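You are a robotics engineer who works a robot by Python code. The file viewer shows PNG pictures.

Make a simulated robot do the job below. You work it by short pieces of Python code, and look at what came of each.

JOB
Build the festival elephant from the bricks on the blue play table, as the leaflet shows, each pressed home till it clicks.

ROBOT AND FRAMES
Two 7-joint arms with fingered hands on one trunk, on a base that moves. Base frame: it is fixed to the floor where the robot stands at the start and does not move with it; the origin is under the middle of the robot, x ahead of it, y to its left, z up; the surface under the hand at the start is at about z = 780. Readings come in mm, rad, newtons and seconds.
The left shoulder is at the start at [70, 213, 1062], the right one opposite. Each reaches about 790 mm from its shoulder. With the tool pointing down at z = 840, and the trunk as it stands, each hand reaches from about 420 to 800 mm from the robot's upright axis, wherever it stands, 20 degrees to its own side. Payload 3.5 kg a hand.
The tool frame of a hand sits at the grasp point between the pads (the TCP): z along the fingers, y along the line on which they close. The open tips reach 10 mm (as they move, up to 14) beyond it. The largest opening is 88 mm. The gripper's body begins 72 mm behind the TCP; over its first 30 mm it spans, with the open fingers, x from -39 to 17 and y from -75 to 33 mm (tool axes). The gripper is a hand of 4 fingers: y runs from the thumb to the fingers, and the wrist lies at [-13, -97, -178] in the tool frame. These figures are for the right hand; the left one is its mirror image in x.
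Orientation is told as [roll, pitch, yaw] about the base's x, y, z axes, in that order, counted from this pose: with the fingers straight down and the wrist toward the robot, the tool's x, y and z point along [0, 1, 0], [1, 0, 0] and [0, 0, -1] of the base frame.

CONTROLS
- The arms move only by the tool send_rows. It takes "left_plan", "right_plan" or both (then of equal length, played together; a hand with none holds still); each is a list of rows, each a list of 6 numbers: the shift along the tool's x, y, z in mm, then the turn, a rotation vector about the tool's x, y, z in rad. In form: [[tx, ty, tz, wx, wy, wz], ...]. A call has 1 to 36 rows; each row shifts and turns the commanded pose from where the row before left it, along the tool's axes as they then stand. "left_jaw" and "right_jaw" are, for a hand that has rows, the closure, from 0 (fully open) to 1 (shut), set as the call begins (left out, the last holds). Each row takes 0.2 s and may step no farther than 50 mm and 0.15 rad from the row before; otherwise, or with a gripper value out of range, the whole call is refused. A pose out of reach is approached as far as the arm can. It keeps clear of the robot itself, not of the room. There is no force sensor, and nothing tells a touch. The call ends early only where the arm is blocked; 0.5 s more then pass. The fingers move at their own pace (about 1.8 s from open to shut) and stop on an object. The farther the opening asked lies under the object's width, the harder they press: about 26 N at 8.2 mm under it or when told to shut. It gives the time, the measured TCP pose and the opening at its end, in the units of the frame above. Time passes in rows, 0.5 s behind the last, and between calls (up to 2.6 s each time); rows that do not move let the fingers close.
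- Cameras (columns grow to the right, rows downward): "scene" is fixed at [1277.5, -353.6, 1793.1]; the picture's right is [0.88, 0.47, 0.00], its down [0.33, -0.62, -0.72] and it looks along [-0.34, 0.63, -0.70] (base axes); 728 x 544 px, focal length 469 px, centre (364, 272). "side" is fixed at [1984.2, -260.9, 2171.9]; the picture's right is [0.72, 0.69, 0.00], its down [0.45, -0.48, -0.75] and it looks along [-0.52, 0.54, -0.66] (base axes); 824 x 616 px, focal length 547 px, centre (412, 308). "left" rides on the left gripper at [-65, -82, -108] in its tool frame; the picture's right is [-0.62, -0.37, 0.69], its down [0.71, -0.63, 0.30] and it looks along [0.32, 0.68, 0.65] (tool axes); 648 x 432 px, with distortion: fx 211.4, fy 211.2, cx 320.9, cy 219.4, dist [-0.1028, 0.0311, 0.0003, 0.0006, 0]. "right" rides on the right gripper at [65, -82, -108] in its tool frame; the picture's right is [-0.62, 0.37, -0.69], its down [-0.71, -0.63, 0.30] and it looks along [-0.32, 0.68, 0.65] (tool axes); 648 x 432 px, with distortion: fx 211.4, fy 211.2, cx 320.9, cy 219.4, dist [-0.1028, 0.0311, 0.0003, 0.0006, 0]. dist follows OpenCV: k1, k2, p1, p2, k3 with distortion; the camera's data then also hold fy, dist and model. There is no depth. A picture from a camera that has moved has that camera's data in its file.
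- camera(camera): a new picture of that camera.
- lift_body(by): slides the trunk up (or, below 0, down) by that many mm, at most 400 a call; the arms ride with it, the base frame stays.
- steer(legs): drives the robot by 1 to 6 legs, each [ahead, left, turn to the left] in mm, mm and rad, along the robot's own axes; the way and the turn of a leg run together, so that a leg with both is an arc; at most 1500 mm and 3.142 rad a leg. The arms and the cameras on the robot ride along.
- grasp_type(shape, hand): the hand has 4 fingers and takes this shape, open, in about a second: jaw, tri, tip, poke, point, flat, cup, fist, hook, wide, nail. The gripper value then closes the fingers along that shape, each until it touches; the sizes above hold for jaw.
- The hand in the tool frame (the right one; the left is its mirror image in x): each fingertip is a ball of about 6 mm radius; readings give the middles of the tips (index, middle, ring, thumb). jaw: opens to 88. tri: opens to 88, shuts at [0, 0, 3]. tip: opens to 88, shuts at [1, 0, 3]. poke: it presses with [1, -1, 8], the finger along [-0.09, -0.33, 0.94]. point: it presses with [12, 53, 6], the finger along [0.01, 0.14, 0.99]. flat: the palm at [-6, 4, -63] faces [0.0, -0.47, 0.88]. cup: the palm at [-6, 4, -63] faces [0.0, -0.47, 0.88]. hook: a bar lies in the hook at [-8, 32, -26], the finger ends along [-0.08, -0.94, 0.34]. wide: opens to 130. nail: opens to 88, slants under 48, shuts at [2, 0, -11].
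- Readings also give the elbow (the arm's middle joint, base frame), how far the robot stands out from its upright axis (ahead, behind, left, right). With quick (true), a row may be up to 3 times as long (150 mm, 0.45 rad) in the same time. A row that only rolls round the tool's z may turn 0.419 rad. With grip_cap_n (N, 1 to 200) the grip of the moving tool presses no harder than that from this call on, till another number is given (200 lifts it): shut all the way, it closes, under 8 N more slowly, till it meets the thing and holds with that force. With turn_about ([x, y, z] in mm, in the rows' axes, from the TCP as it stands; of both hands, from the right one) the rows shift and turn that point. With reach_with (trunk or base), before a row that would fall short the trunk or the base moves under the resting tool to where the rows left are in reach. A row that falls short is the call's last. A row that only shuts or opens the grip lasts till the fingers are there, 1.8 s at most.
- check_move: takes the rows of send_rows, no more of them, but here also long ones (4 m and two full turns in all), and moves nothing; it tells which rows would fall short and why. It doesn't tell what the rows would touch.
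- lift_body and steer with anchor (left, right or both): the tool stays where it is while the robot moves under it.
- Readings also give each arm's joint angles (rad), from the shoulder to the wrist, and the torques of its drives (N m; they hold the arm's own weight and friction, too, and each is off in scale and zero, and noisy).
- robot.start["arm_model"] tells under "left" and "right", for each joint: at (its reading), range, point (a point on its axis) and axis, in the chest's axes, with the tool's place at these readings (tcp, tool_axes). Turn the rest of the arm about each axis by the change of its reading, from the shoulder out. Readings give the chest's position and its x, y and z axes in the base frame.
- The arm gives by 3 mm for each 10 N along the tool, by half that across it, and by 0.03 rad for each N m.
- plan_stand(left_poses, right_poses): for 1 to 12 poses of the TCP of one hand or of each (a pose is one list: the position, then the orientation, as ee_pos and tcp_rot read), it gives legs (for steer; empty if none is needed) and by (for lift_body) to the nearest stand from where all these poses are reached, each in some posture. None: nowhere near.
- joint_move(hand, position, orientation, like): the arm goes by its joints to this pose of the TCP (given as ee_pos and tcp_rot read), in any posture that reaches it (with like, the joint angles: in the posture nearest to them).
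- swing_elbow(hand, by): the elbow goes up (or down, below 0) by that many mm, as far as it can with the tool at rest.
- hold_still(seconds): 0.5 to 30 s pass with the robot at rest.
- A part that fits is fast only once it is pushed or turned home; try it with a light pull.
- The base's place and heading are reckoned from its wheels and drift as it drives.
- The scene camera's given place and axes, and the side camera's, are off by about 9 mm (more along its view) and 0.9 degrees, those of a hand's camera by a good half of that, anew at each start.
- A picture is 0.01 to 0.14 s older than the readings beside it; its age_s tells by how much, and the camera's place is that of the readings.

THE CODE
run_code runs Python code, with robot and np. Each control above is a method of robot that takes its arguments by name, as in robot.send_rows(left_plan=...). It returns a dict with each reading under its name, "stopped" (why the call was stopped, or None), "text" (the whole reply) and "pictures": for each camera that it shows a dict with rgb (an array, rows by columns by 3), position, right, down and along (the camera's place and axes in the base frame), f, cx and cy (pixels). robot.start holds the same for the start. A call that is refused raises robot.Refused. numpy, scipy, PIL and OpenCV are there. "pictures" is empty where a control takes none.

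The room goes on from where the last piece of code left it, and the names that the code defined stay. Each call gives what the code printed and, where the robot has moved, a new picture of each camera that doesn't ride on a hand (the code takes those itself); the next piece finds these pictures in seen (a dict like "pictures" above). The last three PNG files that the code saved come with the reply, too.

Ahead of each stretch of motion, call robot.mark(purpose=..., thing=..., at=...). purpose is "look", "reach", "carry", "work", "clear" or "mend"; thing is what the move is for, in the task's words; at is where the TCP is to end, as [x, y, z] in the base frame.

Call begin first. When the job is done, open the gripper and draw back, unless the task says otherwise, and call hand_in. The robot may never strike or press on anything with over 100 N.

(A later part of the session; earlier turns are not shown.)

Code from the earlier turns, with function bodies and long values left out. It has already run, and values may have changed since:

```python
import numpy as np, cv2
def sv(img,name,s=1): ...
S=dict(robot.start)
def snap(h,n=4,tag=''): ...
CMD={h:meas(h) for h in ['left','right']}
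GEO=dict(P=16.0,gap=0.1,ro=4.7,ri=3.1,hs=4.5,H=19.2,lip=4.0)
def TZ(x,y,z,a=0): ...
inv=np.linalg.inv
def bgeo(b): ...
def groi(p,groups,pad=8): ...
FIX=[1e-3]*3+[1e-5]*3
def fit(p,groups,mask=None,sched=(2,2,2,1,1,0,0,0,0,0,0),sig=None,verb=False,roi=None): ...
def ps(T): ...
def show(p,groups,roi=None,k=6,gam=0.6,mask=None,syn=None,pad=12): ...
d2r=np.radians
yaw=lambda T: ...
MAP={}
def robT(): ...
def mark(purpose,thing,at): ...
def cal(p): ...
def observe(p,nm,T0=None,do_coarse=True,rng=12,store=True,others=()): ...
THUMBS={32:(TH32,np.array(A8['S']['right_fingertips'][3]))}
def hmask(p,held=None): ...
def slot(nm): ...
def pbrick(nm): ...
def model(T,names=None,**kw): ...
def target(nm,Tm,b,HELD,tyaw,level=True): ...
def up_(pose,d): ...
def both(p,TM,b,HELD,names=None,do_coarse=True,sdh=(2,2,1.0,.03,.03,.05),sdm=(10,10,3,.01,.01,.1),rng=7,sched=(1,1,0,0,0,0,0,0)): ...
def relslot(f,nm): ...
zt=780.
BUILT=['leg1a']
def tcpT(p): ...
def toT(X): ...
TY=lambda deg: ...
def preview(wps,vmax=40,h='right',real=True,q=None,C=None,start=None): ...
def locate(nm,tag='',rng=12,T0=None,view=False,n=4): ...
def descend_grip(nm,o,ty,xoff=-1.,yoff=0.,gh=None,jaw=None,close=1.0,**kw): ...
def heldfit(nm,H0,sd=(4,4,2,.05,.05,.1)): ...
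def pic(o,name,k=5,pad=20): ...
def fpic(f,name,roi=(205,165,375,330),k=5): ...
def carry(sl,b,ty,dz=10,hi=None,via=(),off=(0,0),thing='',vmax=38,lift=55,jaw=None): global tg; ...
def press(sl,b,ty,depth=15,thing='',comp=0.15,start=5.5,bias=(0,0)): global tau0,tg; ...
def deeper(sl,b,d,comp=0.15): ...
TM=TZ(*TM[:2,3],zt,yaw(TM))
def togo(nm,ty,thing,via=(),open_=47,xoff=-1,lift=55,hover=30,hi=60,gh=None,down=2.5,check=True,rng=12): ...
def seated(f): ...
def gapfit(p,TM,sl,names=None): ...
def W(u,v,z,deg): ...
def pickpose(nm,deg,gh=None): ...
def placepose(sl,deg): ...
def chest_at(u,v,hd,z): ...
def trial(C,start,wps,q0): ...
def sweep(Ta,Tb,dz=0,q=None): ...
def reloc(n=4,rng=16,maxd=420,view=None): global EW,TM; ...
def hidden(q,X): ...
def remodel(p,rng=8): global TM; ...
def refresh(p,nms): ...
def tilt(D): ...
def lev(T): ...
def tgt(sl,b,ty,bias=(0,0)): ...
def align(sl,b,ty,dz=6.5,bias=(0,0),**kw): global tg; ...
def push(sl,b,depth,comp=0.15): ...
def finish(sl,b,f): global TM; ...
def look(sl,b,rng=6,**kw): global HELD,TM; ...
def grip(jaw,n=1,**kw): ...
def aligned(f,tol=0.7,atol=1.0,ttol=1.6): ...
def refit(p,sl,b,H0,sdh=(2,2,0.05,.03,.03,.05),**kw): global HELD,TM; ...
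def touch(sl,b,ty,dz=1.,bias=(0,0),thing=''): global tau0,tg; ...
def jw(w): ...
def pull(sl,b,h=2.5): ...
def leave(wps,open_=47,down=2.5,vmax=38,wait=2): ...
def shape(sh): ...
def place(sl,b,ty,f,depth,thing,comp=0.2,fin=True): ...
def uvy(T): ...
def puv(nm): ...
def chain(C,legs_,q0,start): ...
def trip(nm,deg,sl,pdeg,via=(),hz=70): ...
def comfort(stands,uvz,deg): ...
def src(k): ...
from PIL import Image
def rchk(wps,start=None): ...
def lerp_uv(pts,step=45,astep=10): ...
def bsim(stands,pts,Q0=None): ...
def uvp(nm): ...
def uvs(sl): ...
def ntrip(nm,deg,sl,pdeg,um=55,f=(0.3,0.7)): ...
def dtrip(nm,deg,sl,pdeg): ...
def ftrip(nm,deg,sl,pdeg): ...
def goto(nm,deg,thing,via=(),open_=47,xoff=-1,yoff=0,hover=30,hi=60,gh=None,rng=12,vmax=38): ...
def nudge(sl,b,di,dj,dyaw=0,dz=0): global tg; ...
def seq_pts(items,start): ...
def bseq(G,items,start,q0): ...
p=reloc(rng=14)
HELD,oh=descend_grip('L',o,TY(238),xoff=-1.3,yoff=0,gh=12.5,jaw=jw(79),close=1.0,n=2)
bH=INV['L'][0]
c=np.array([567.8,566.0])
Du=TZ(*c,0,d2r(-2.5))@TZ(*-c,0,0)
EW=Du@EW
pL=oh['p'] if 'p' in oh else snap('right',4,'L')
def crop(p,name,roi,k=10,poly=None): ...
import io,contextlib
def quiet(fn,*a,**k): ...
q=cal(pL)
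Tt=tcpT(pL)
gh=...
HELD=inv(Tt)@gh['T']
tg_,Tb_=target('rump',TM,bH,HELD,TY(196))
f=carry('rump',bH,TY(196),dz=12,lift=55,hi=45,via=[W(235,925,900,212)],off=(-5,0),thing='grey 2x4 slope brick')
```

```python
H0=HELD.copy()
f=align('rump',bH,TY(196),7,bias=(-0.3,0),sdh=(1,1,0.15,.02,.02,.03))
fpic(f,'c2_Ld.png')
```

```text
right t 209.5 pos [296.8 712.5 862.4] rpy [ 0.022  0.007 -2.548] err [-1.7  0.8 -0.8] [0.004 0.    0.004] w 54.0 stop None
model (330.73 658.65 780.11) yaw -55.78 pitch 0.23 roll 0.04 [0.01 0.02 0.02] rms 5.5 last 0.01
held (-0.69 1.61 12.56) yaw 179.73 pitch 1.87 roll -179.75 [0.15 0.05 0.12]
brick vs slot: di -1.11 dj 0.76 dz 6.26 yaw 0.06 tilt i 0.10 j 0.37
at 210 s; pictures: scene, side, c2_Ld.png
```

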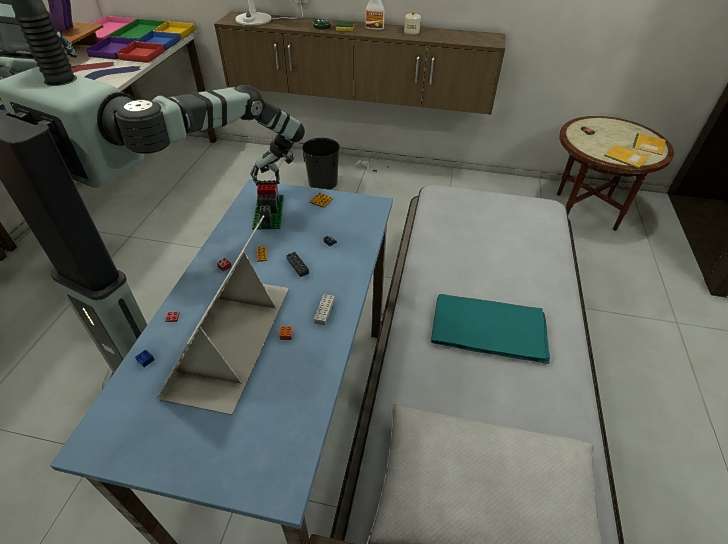

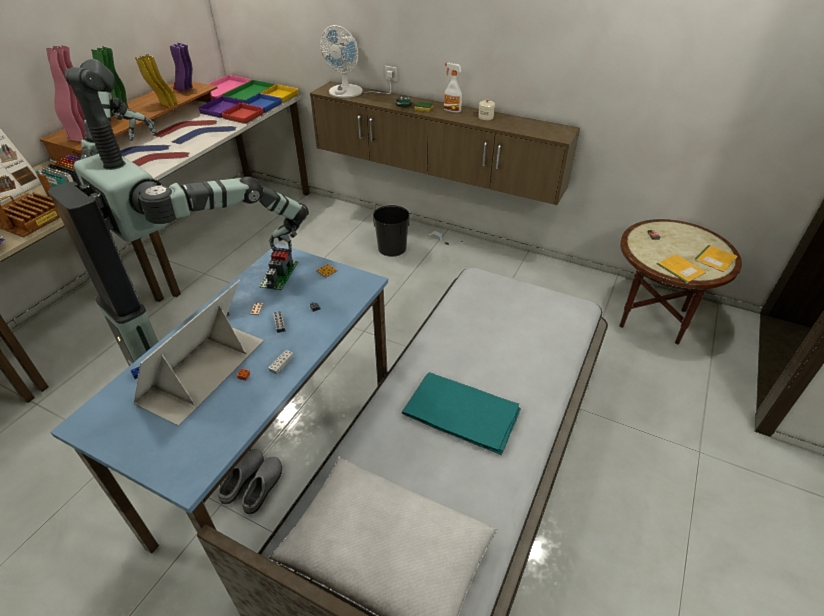

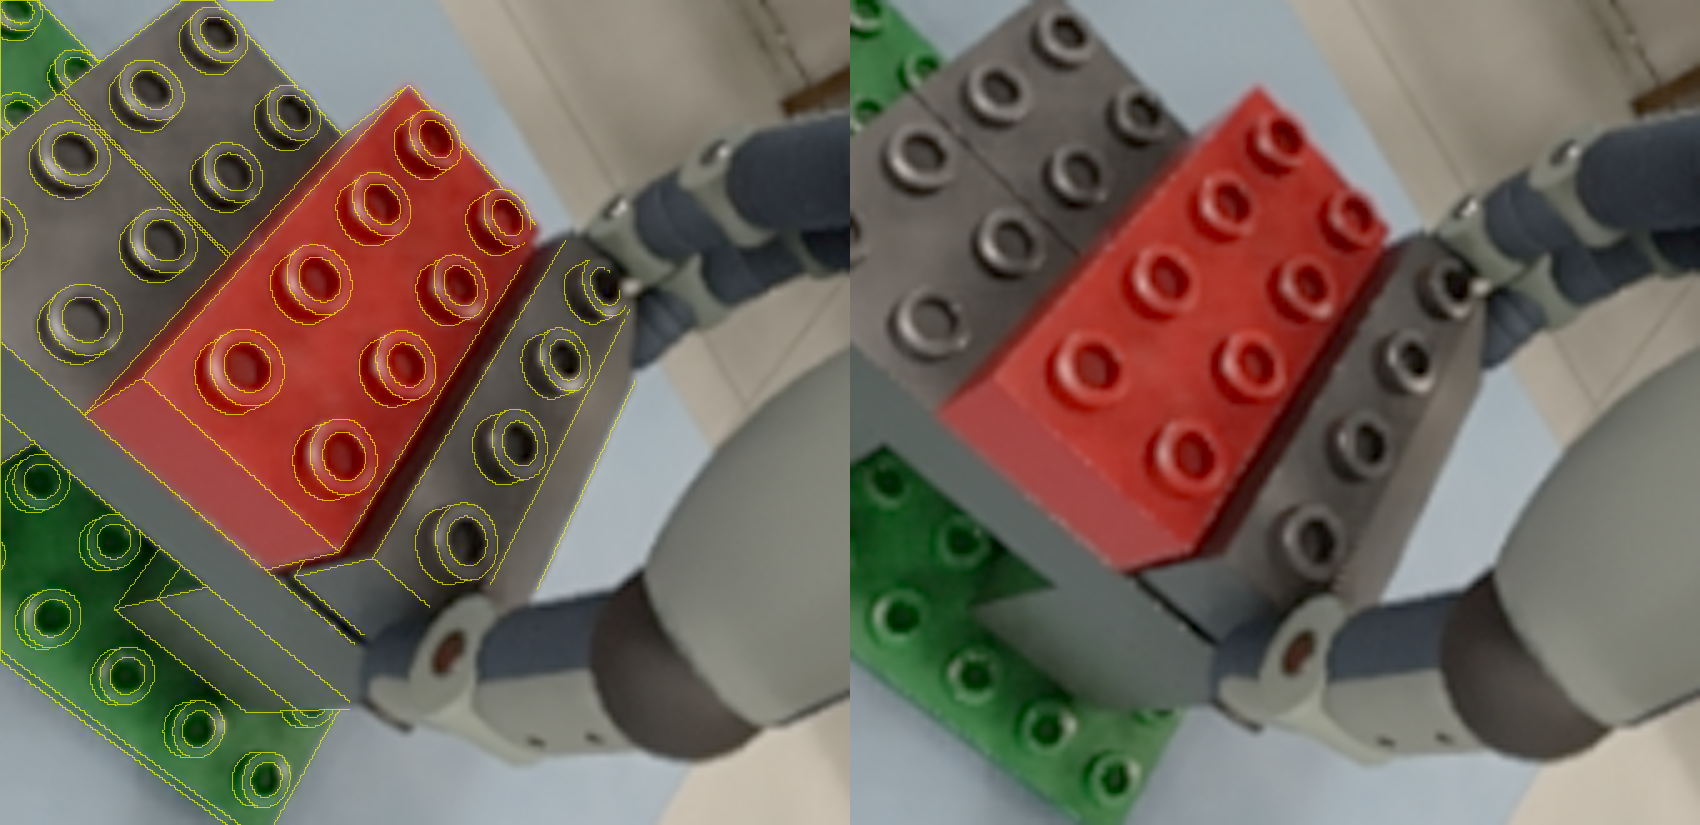

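```python
f=touch('rump',bH,TY(196),dz=2.0,bias=(-0.1,0),thing='grey 2x4 slope brick')
if aligned(f,0.8,1.0):
    f=push('rump',bH,13.5,0.2);f=finish('rump',bH,f)
fpic(f,'c2_Le.png');print(BUILT)
```

```text
right t 210.6 pos [297.3 709.7 859.4] rpy [ 0.022  0.005 -2.544] err [ 0.6 -1.6  1.3] [0.002 0.    0.005] w 50.9 stop None
force in tool [ 0.4  0.6 -4.9]
model (331.67 655.90 779.74) yaw -56.06 pitch 0.10 roll -0.02 [0.01 0.02 0.02] rms 6.0 last 0.01
held (-0.59 1.81 12.36) yaw -179.71 pitch 2.05 roll -179.75 [0.11 0.05 0.07]
brick vs slot: di -1.05 dj -0.25 dz 3.99 yaw 0.01 tilt i 0.06 j 0.69
['leg1a', 'leg2a', 'trunk0', 'trunk1', 'leg1b', 'leg2b', 'bodyN', 'bodyF', 'trunk2', 'red24']
at 211 s; pictures: scene, side, c2_Le.png
```

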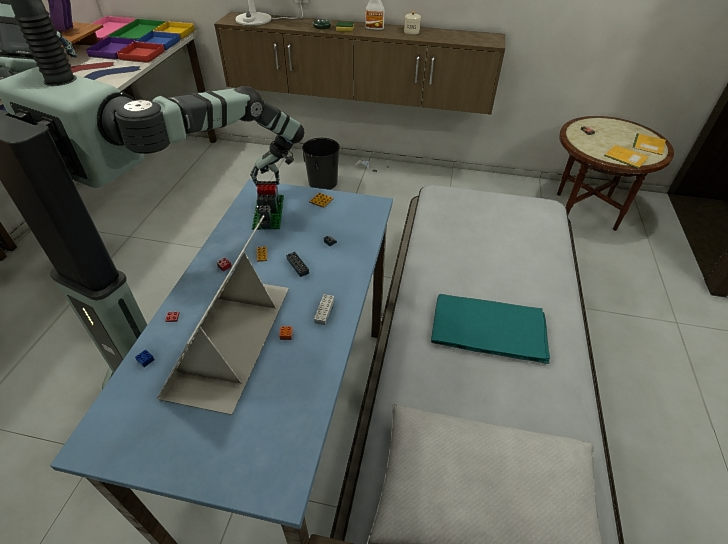

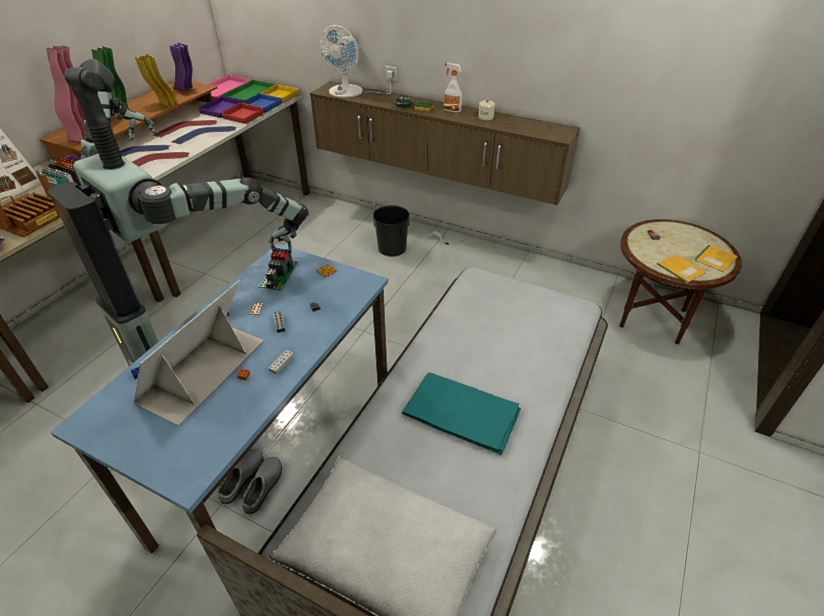

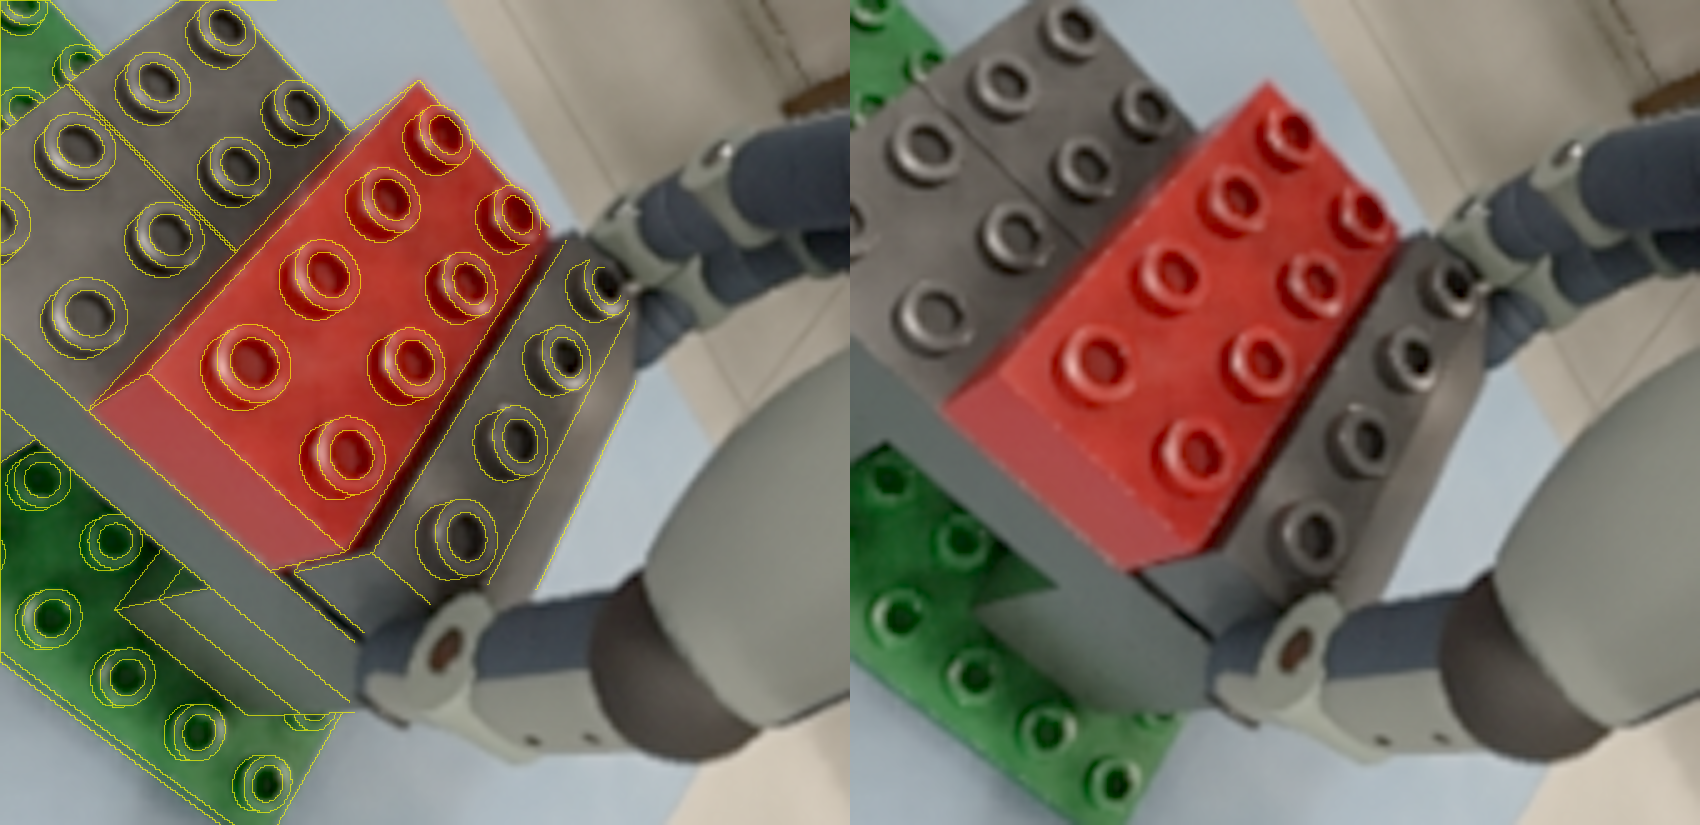

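```python
f=nudge('rump',bH,1.2,0,dz=1.0)
if aligned(f,0.7,1.0):
    f=push('rump',bH,13.5,0.2);f=finish('rump',bH,f)
fpic(f,'c2_Lf.png');print(BUILT)
```

```text
right t 211.1 pos [299.1 710.  860. ] rpy [ 0.022  0.005 -2.544] err [ 1.7 -0.3  0.9] [0.002 0.    0.005] w 50.3 stop None
force in tool [-0.1 -0.  -4.2]
model (333.03 656.25 780.32) yaw -56.32 pitch 0.15 roll -0.06 [0.01 0.02 0.02] rms 5.9 last 0.01
held (-0.79 1.76 12.37) yaw -179.50 pitch 2.39 roll -179.80 [0.1  0.05 0.07]
brick vs slot: di -1.02 dj -0.19 dz 3.94 yaw 0.06 tilt i 0.15 j 0.98
['leg1a', 'leg2a', 'trunk0', 'trunk1', 'leg1b', 'leg2b', 'bodyN', 'bodyF', 'trunk2', 'red24']
at 211 s; pictures: scene, side, c2_Lf.png
```

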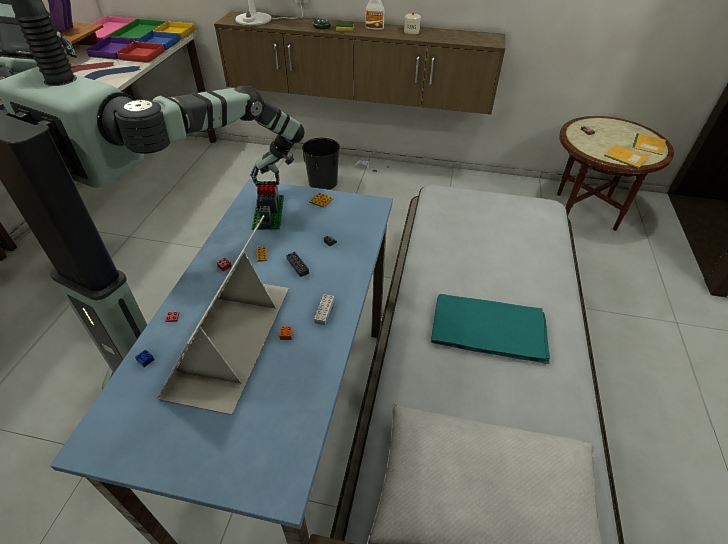

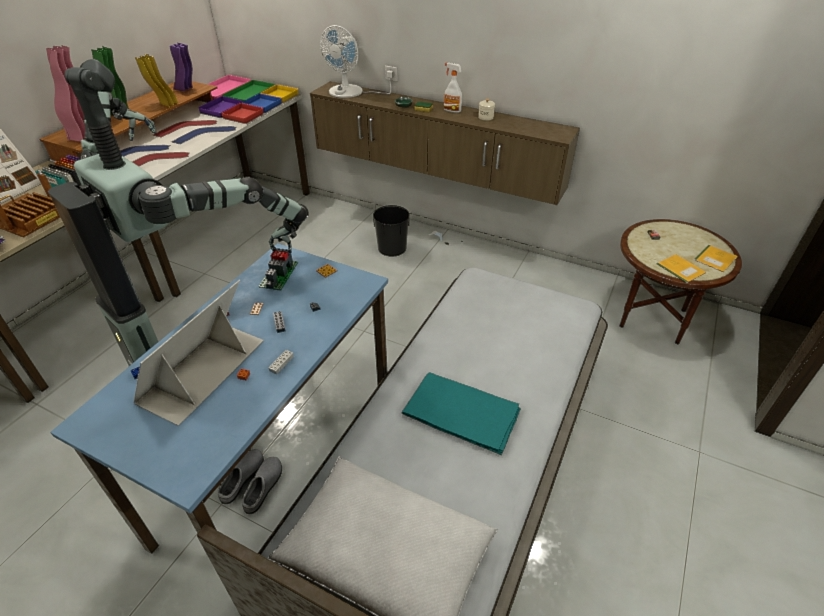

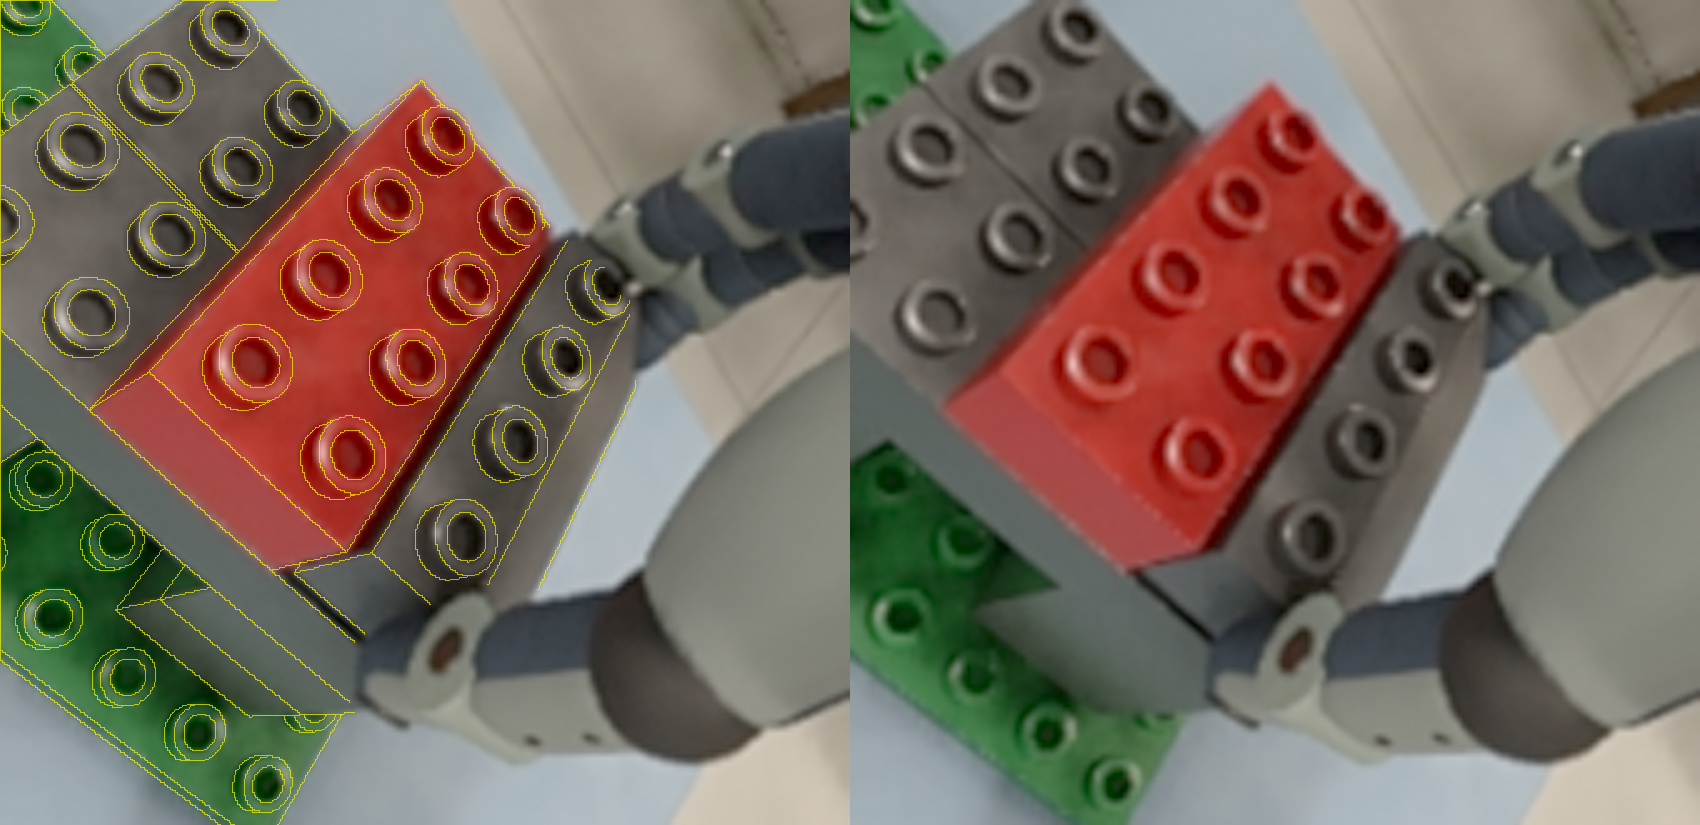

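```python
def cropim(p,roi,k=12,gam=0.6):
    x0,y0,x1,y1=roi;im=np.clip(p['rgb'][y0:y1,x0:x1],0,255);im=((im/255.)**gam*255).astype(np.uint8);return cv2.resize(im,None,fx=k,fy=k,interpolation=cv2.INTER_CUBIC)
roi=(250,250,315,300)
a=cropim(pL,roi);b_=cropim(f['p'],roi)
def over(p,groups,roi,k=12,mk=None):
    return show(cal(p),groups,roi=roi,k=k)
r1=show(cal(pL),[dict(b=[bH],T=tcpT(pL)@inv(Tt)@gh['T'])],roi=roi,k=12);r2=show(f['q'],[f['m'],f['h']],roi=roi,k=12)
r1=r1[0] if isinstance(r1,(tuple,list)) else r1;r2=r2[0] if isinstance(r2,(tuple,list)) else r2
print(r1.shape,a.shape)
Image.fromarray(np.vstack([np.hstack([a,b_]),np.hstack([r1[:a.shape[0],:a.shape[1]],r2[:a.shape[0],:a.shape[1]]])]).astype(np.uint8)).save('c2_Lcmp.png')
Hg=inv(Tt)@gh['T']
for sdp in (0.002,0.01,0.05):
    ff=both(f['p'],TM,bH,Hg,do_coarse=False,sdh=(2,2,1,.03,sdp,.05),sched=(0,)*8);relslot(ff,'rump')
```

```text
(600, 780, 3) (600, 780, 3)
model (333.03 656.25 780.33) yaw -56.32 pitch 0.15 roll -0.06 [0.01 0.02 0.02] rms 5.9 last 0.01
held (-0.51 1.08 11.97) yaw -179.09 pitch 2.12 roll 179.47 [0.17 0.04 0.15]
brick vs slot: di -0.76 dj 0.49 dz 4.34 yaw -0.35 tilt i 0.90 j 0.71
model (333.03 656.25 780.33) yaw -56.32 pitch 0.15 roll -0.06 [0.01 0.02 0.02] rms 5.9 last 0.01
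held (-0.81 1.74 12.39) yaw -179.45 pitch 2.35 roll -179.87 [0.21 0.05 0.18]
brick vs slot: di -1.04 dj -0.17 dz 3.91 yaw 0.01 tilt i 0.23 j 0.94
model (333.03 656.25 780.33) yaw -56.32 pitch 0.15 roll -0.06 [0.01 0.02 0.02] rms 5.9 last 0.01
held (-0.86 1.85 12.47) yaw -179.51 pitch 2.38 roll -179.76 [0.22 0.05 0.18]
brick vs slot: di -1.09 dj -0.29 dz 3.83 yaw 0.07 tilt i 0.11 j 0.97
at 211 s; pictures: c2_Lcmp.png
```

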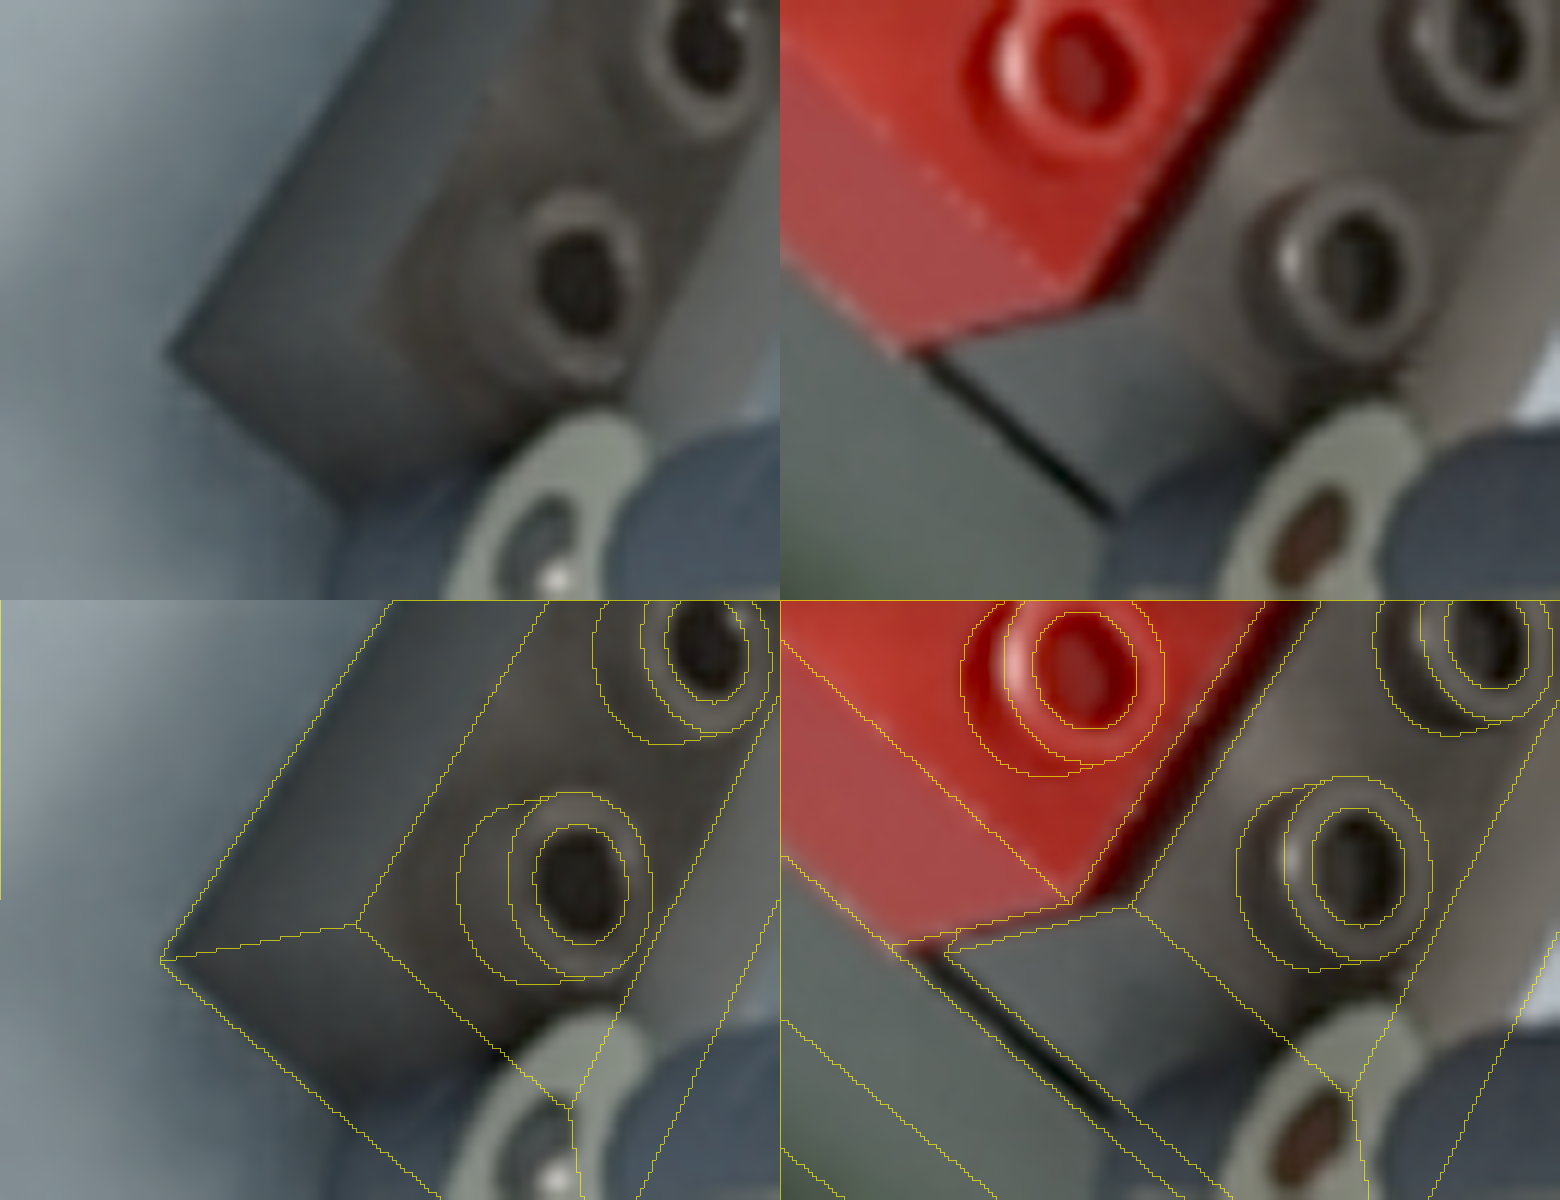

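```python
def localfit(f,sl,b,ref,sdh=(2,2,.3,.03,.03,.05)):
    q=f['q'];g=model(f['TM'],BUILT,sd=FIX);gr=[]
    others=[n for n in BUILT if n not in ref]
    gm_=model(f['TM'],others,sd=FIX);gr=dict(b=[pbrick(n) for n in ref],T=f['TM'].copy(),sd=[2,2,2,.002,.002,.02])
    gh=dict(b=[b],T=f['h']['T'].copy(),sd=list(sdh));i=fit(q,[gm_,gr,gh],f['mk'],sched=(0,)*6,roi=groi(q,[gr,gh],8))
    print('ref vs model',ps(inv(f['TM']@slot(ref[0]))@gr['T']@slot(ref[0])),'rms %.1f'%i['rms'])
    ff=dict(f);ff['TM']=gr['T'];ff['m']=gr;ff['h']=gh;ff['HELD']=inv(f['Tt'])@gh['T'];return relslot(ff,sl)
D=localfit(f,'rump',bH,['red24'])
```

```text
ref vs model (-0.05 0.12 0.20) yaw -0.02 pitch 0.33 roll 0.04 rms 5.4
brick vs slot: di -1.05 dj -0.39 dz 3.49 yaw 0.07 tilt i 0.06 j 0.68
at 211 s; pictures: none, as the robot has not moved
```

```python
f=nudge('rump',bH,0.5,0,dz=1.5)
```

```text
right t 211.8 pos [297.4 708.5 861. ] rpy [ 0.025  0.006 -2.545] err [-0.3 -1.4  0.4] [-0.    -0.002  0.004] w 50.3 stop None
force in tool [ 1.6  0.7 -4.5]
model (331.30 654.45 781.26) yaw -56.68 pitch 0.06 roll 0.06 [0.01 0.02 0.02] rms 5.8 last 0.01
held (-0.61 1.59 12.40) yaw -179.12 pitch 2.57 roll -179.87 [0.1  0.04 0.07]
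brick vs slot: di -0.93 dj -0.09 dz 4.08 yaw -0.00 tilt i 0.18 j 1.08
at 212 s; pictures: scene, side
```

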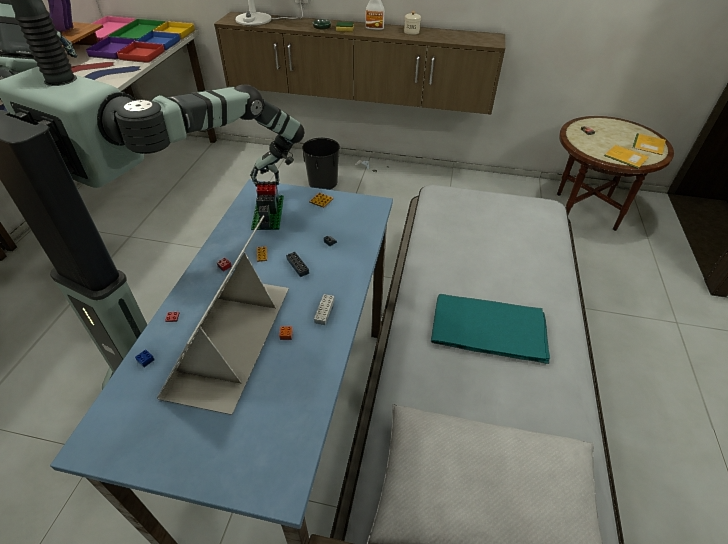

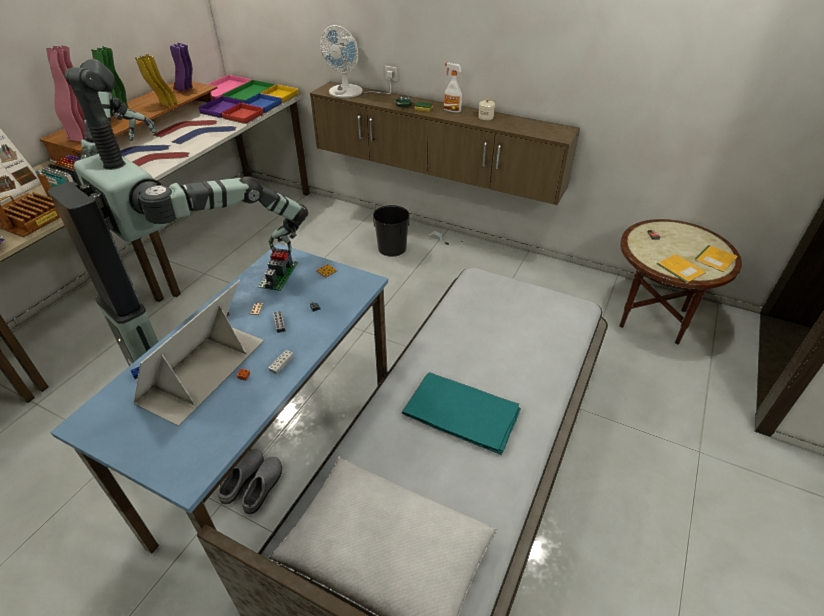

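```python
for lip in (3,4.7,6.3,8,9.5):
    GEO['lip']=lip
    q=f['q'];g1=dict(b=[bH],T=f['h']['T'].copy(),sd=[2,2,1,.05,.05,.05]);gm_=model(f['TM'],BUILT,sd=FIX)
    for _ in range(3): i=fit(q,[gm_,g1],f['mk'],sched=(0,)*4,roi=groi(q,[g1],4))
    ff=dict(f);ff['h']=g1;ff['HELD']=inv(f['Tt'])@g1['T'];print(lip,'rms %.3f'%i['rms'],ps(ff['HELD']),end=' ');relslot(ff,'rump')
GEO['lip']=4.7
roi=(295,205,355,295)
r2=show(f['q'],[f['m'],f['h']],roi=roi,k=10);r2=r2[0] if isinstance(r2,(tuple,list)) else r2
r1=show(cal(pL),[dict(b=[bH],T=tcpT(pL)@Hg)],roi=roi,k=10);r1=r1[0] if isinstance(r1,(tuple,list)) else r1
Image.fromarray(np.hstack([r1[:900,:600],r2[:900,:600],cropim(f['p'],roi,10)]).astype(np.uint8)).save('c2_Lcmp2.png')
```

```text
3 rms 5.434 (-1.37 1.66 12.24) yaw -179.09 pitch 4.32 roll -179.80 brick vs slot: di -1.69 dj -0.18 dz 4.21 yaw -0.03 tilt i 0.10 j 2.84
4.7 rms 5.392 (-0.69 1.63 12.51) yaw -179.14 pitch 2.58 roll -179.84 brick vs slot: di -1.00 dj -0.14 dz 3.96 yaw 0.01 tilt i 0.15 j 1.10
6.3 rms 5.353 (0.05 1.59 12.72) yaw -179.21 pitch 0.74 roll -179.83 brick vs slot: di -0.26 dj -0.08 dz 3.78 yaw 0.08 tilt i 0.14 j -0.74
8 rms 5.452 (0.86 1.64 13.01) yaw -179.34 pitch -1.31 roll -179.74 brick vs slot: di 0.56 dj -0.12 dz 3.51 yaw 0.20 tilt i 0.05 j -2.79
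9.5 rms 5.538 (1.64 1.72 13.27) yaw -179.46 pitch -3.22 roll -179.65 brick vs slot: di 1.34 dj -0.18 dz 3.26 yaw 0.30 tilt i -0.03 j -4.71
at 212 s; pictures: c2_Lcmp2.png
```

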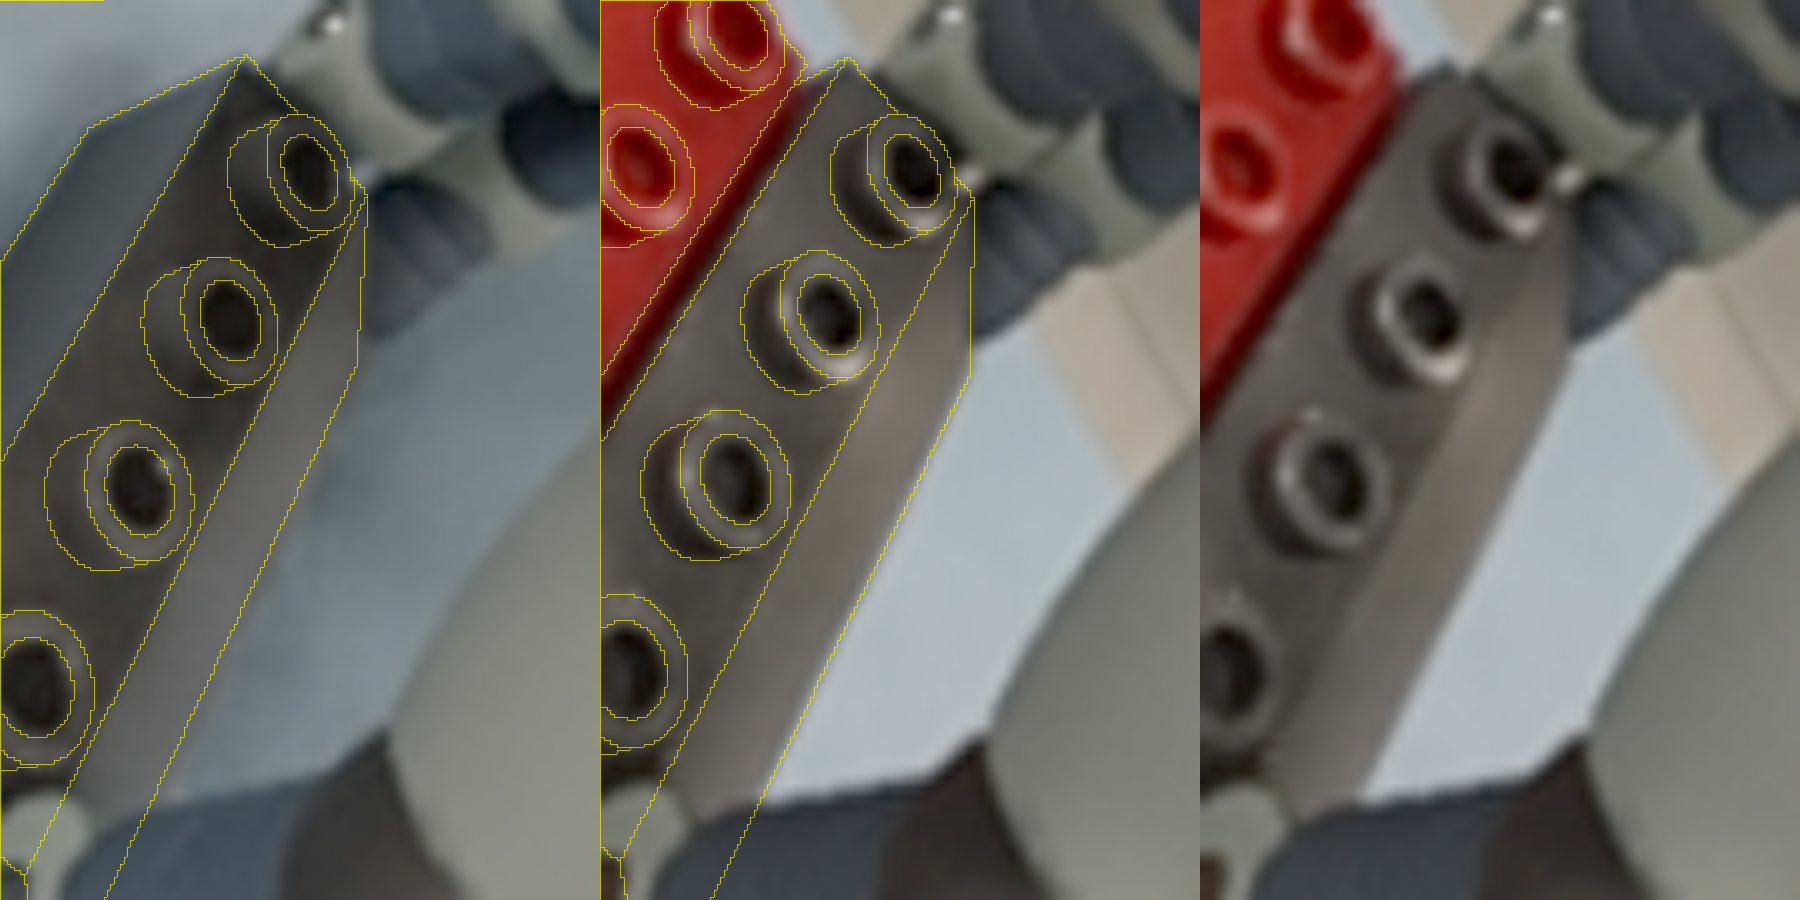

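```python
GEO['lip']=6.3
f=refit(f['p'],'rump',bH,HELD,sdh=(2,2,0.3,.03,.05,.05))
if aligned(f,0.7,1.0):
    f=push('rump',bH,13.5,0.2);f=finish('rump',bH,f)
fpic(f,'c2_Lg.png');print(BUILT)
```

```text
model (331.29 654.45 781.26) yaw -56.69 pitch 0.06 roll 0.05 [0.01 0.02 0.02] rms 5.8 last 0.01
held (0.06 1.65 12.71) yaw -179.24 pitch 0.77 roll -179.80 [0.18 0.04 0.15]
brick vs slot: di -0.24 dj -0.15 dz 3.78 yaw 0.11 tilt i 0.11 j -0.72
right t 213.3 pos [299.  709.7 854.1] rpy [ 0.017  0.003 -2.542] err [-1.7 -2.2 11.5] [0.005 0.005 0.007] w 50.9 stop None
force in tool [  5.5   1.8 -32.1]
model (332.47 653.80 780.64) yaw -56.84 pitch 0.03 roll -0.05 [0.01 0.01 0.02] rms 5.6 last 0.86
held (1.48 2.49 9.96) yaw -179.11 pitch 1.12 roll -179.10 [0.54 0.07 0.41]
brick vs slot: di -0.23 dj 0.08 dz 0.31 yaw 0.30 tilt i -0.66 j 0.12
gap of rump: 0.33 mm, tilt -0.30 -0.14
right t 214.4 pos [299.7 709.8 858.2] rpy [ 0.027  0.003 -2.549] err [ 2.  -0.1 -0.4] [-0.004 -0.001  0.   ] w 50.2 stop None
model (332.71 656.08 781.80) yaw -56.64 pitch 1.04 roll 0.05 [0.01 0.02 0.02] rms 5.8 last 0.01
held (-0.13 3.33 12.57) yaw 179.94 pitch 3.11 roll -178.58 [0.48 0.06 0.37]
brick vs slot: di -0.73 dj -1.27 dz -0.51 yaw 0.66 tilt i -1.32 j 0.51
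plate lifted by 2.3
gap of rump: 0.38 mm, tilt -0.29 0.07
LOOSE?
['leg1a', 'leg2a', 'trunk0', 'trunk1', 'leg1b', 'leg2b', 'bodyN', 'bodyF', 'trunk2', 'red24']
at 214 s; pictures: scene, side, c2_Lg.png
```

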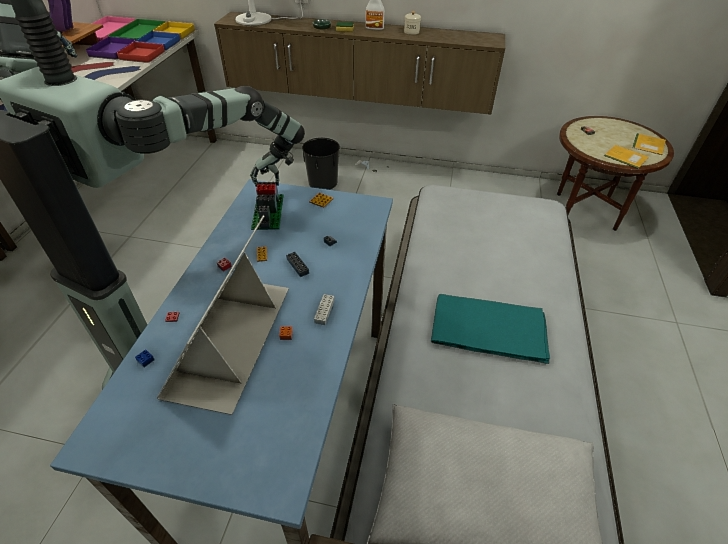

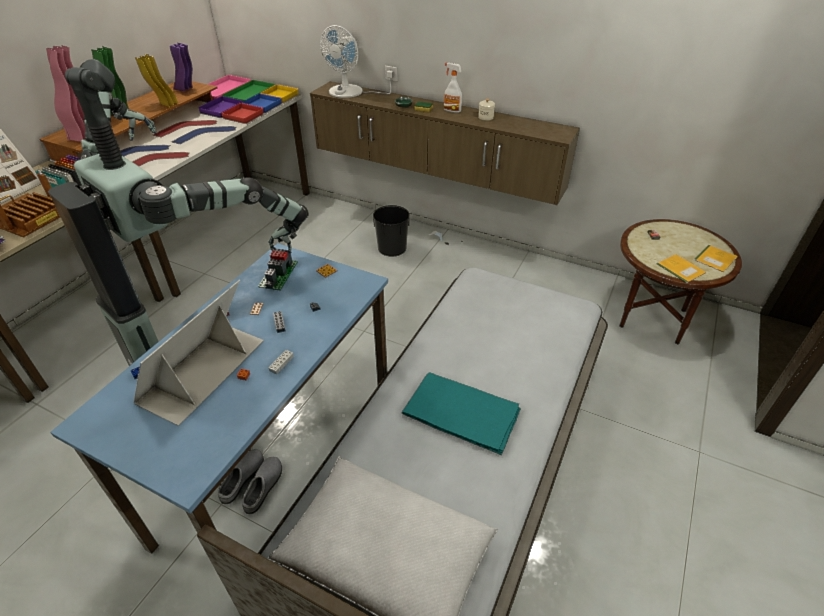

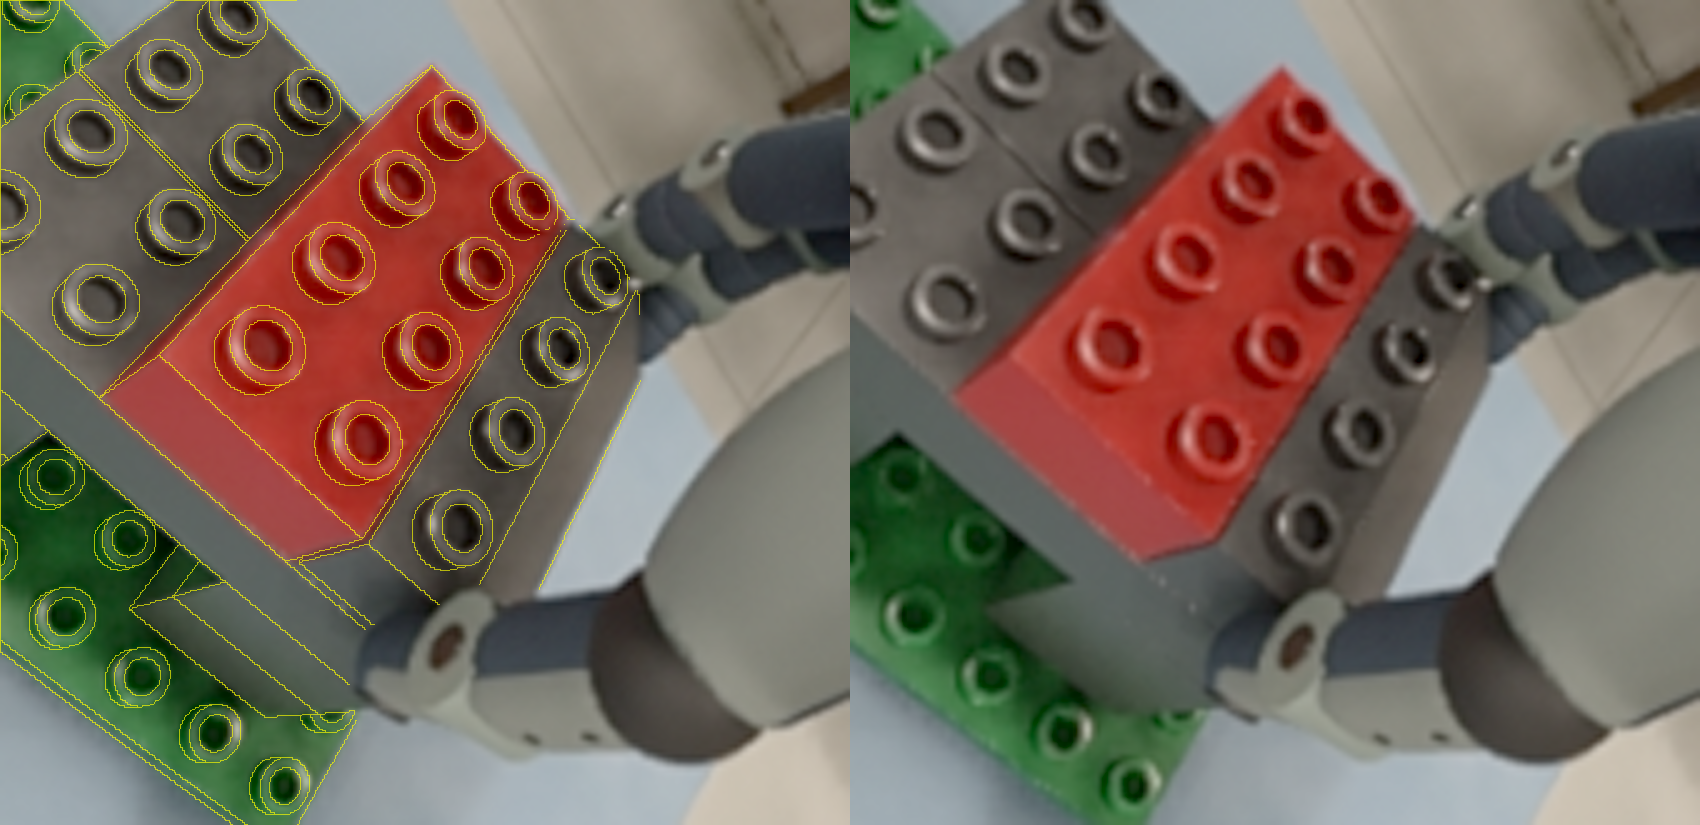

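```python
D=gapfit(f['p'],f['TM'],'red24',BUILT+['rump'])
D=gapfit(f['p'],f['TM'],'rump')
Image.fromarray(cropim(f['p'],(240,245,315,305),14)).save('c2_Lseam.png')
```

```text
gap of red24: 0.01 mm, tilt -0.02 0.23
gap of rump: 0.38 mm, tilt -0.29 0.07
at 214 s; pictures: c2_Lseam.png
```

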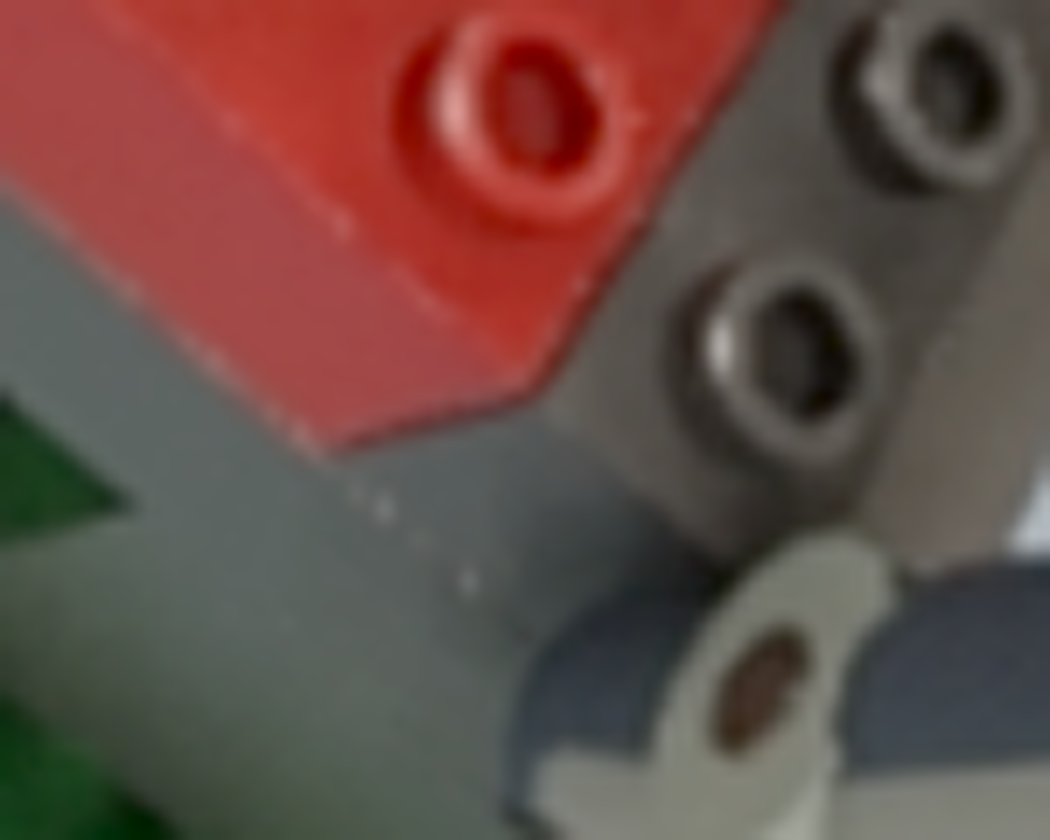

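```python
BUILT.append('rump');TM=TZ(*f['TM'][:2,3],zt,yaw(f['TM']))
g=pickpose('E',224);wp=[up_(CMD['right'],42),W(255,860,893,210),up_(g,62),up_(g,30)];ss=preview(wp)
if ss[0].get('ok',True):
    mark('reach','grey 2x6 brick (head)',g[0]);r=leave(wp,76,2.3);print(S['right_joint angles'])
    o=locate('E');pic(o,'c2_Ea.png');sv(o['p']['rgb'],'c2_Ea_full.png')
```

```text
rows 12 e 0 leaf 88 self 78 q [ 1.45  0.38 -0.82  1.3  -1.12 -0.66 -2.7 ] q4max 1.39 worst leaf (89, 3) lowest arm z 964
every row is in reach
right t 218.0 pos [587.3 485.1 825.7] rpy [ 0.    -0.003 -2.034] err [ 1.6 -0.7 -0.3] [-0.003  0.001 -0.001] w 75.4 stop None
[1.438, 0.384, -0.824, 1.283, -1.134, -0.663, -2.691]
107 E (585.71 485.34 779.32) yaw -26.70 pitch 0.01 roll -0.14 rms 5.2 last 0.01
  in tool (-1.53 0.36 46.38) yaw 0.16 pitch -0.01 roll -179.96
at 218 s; pictures: scene, side, c2_Ea.png, c2_Ea_full.png
```

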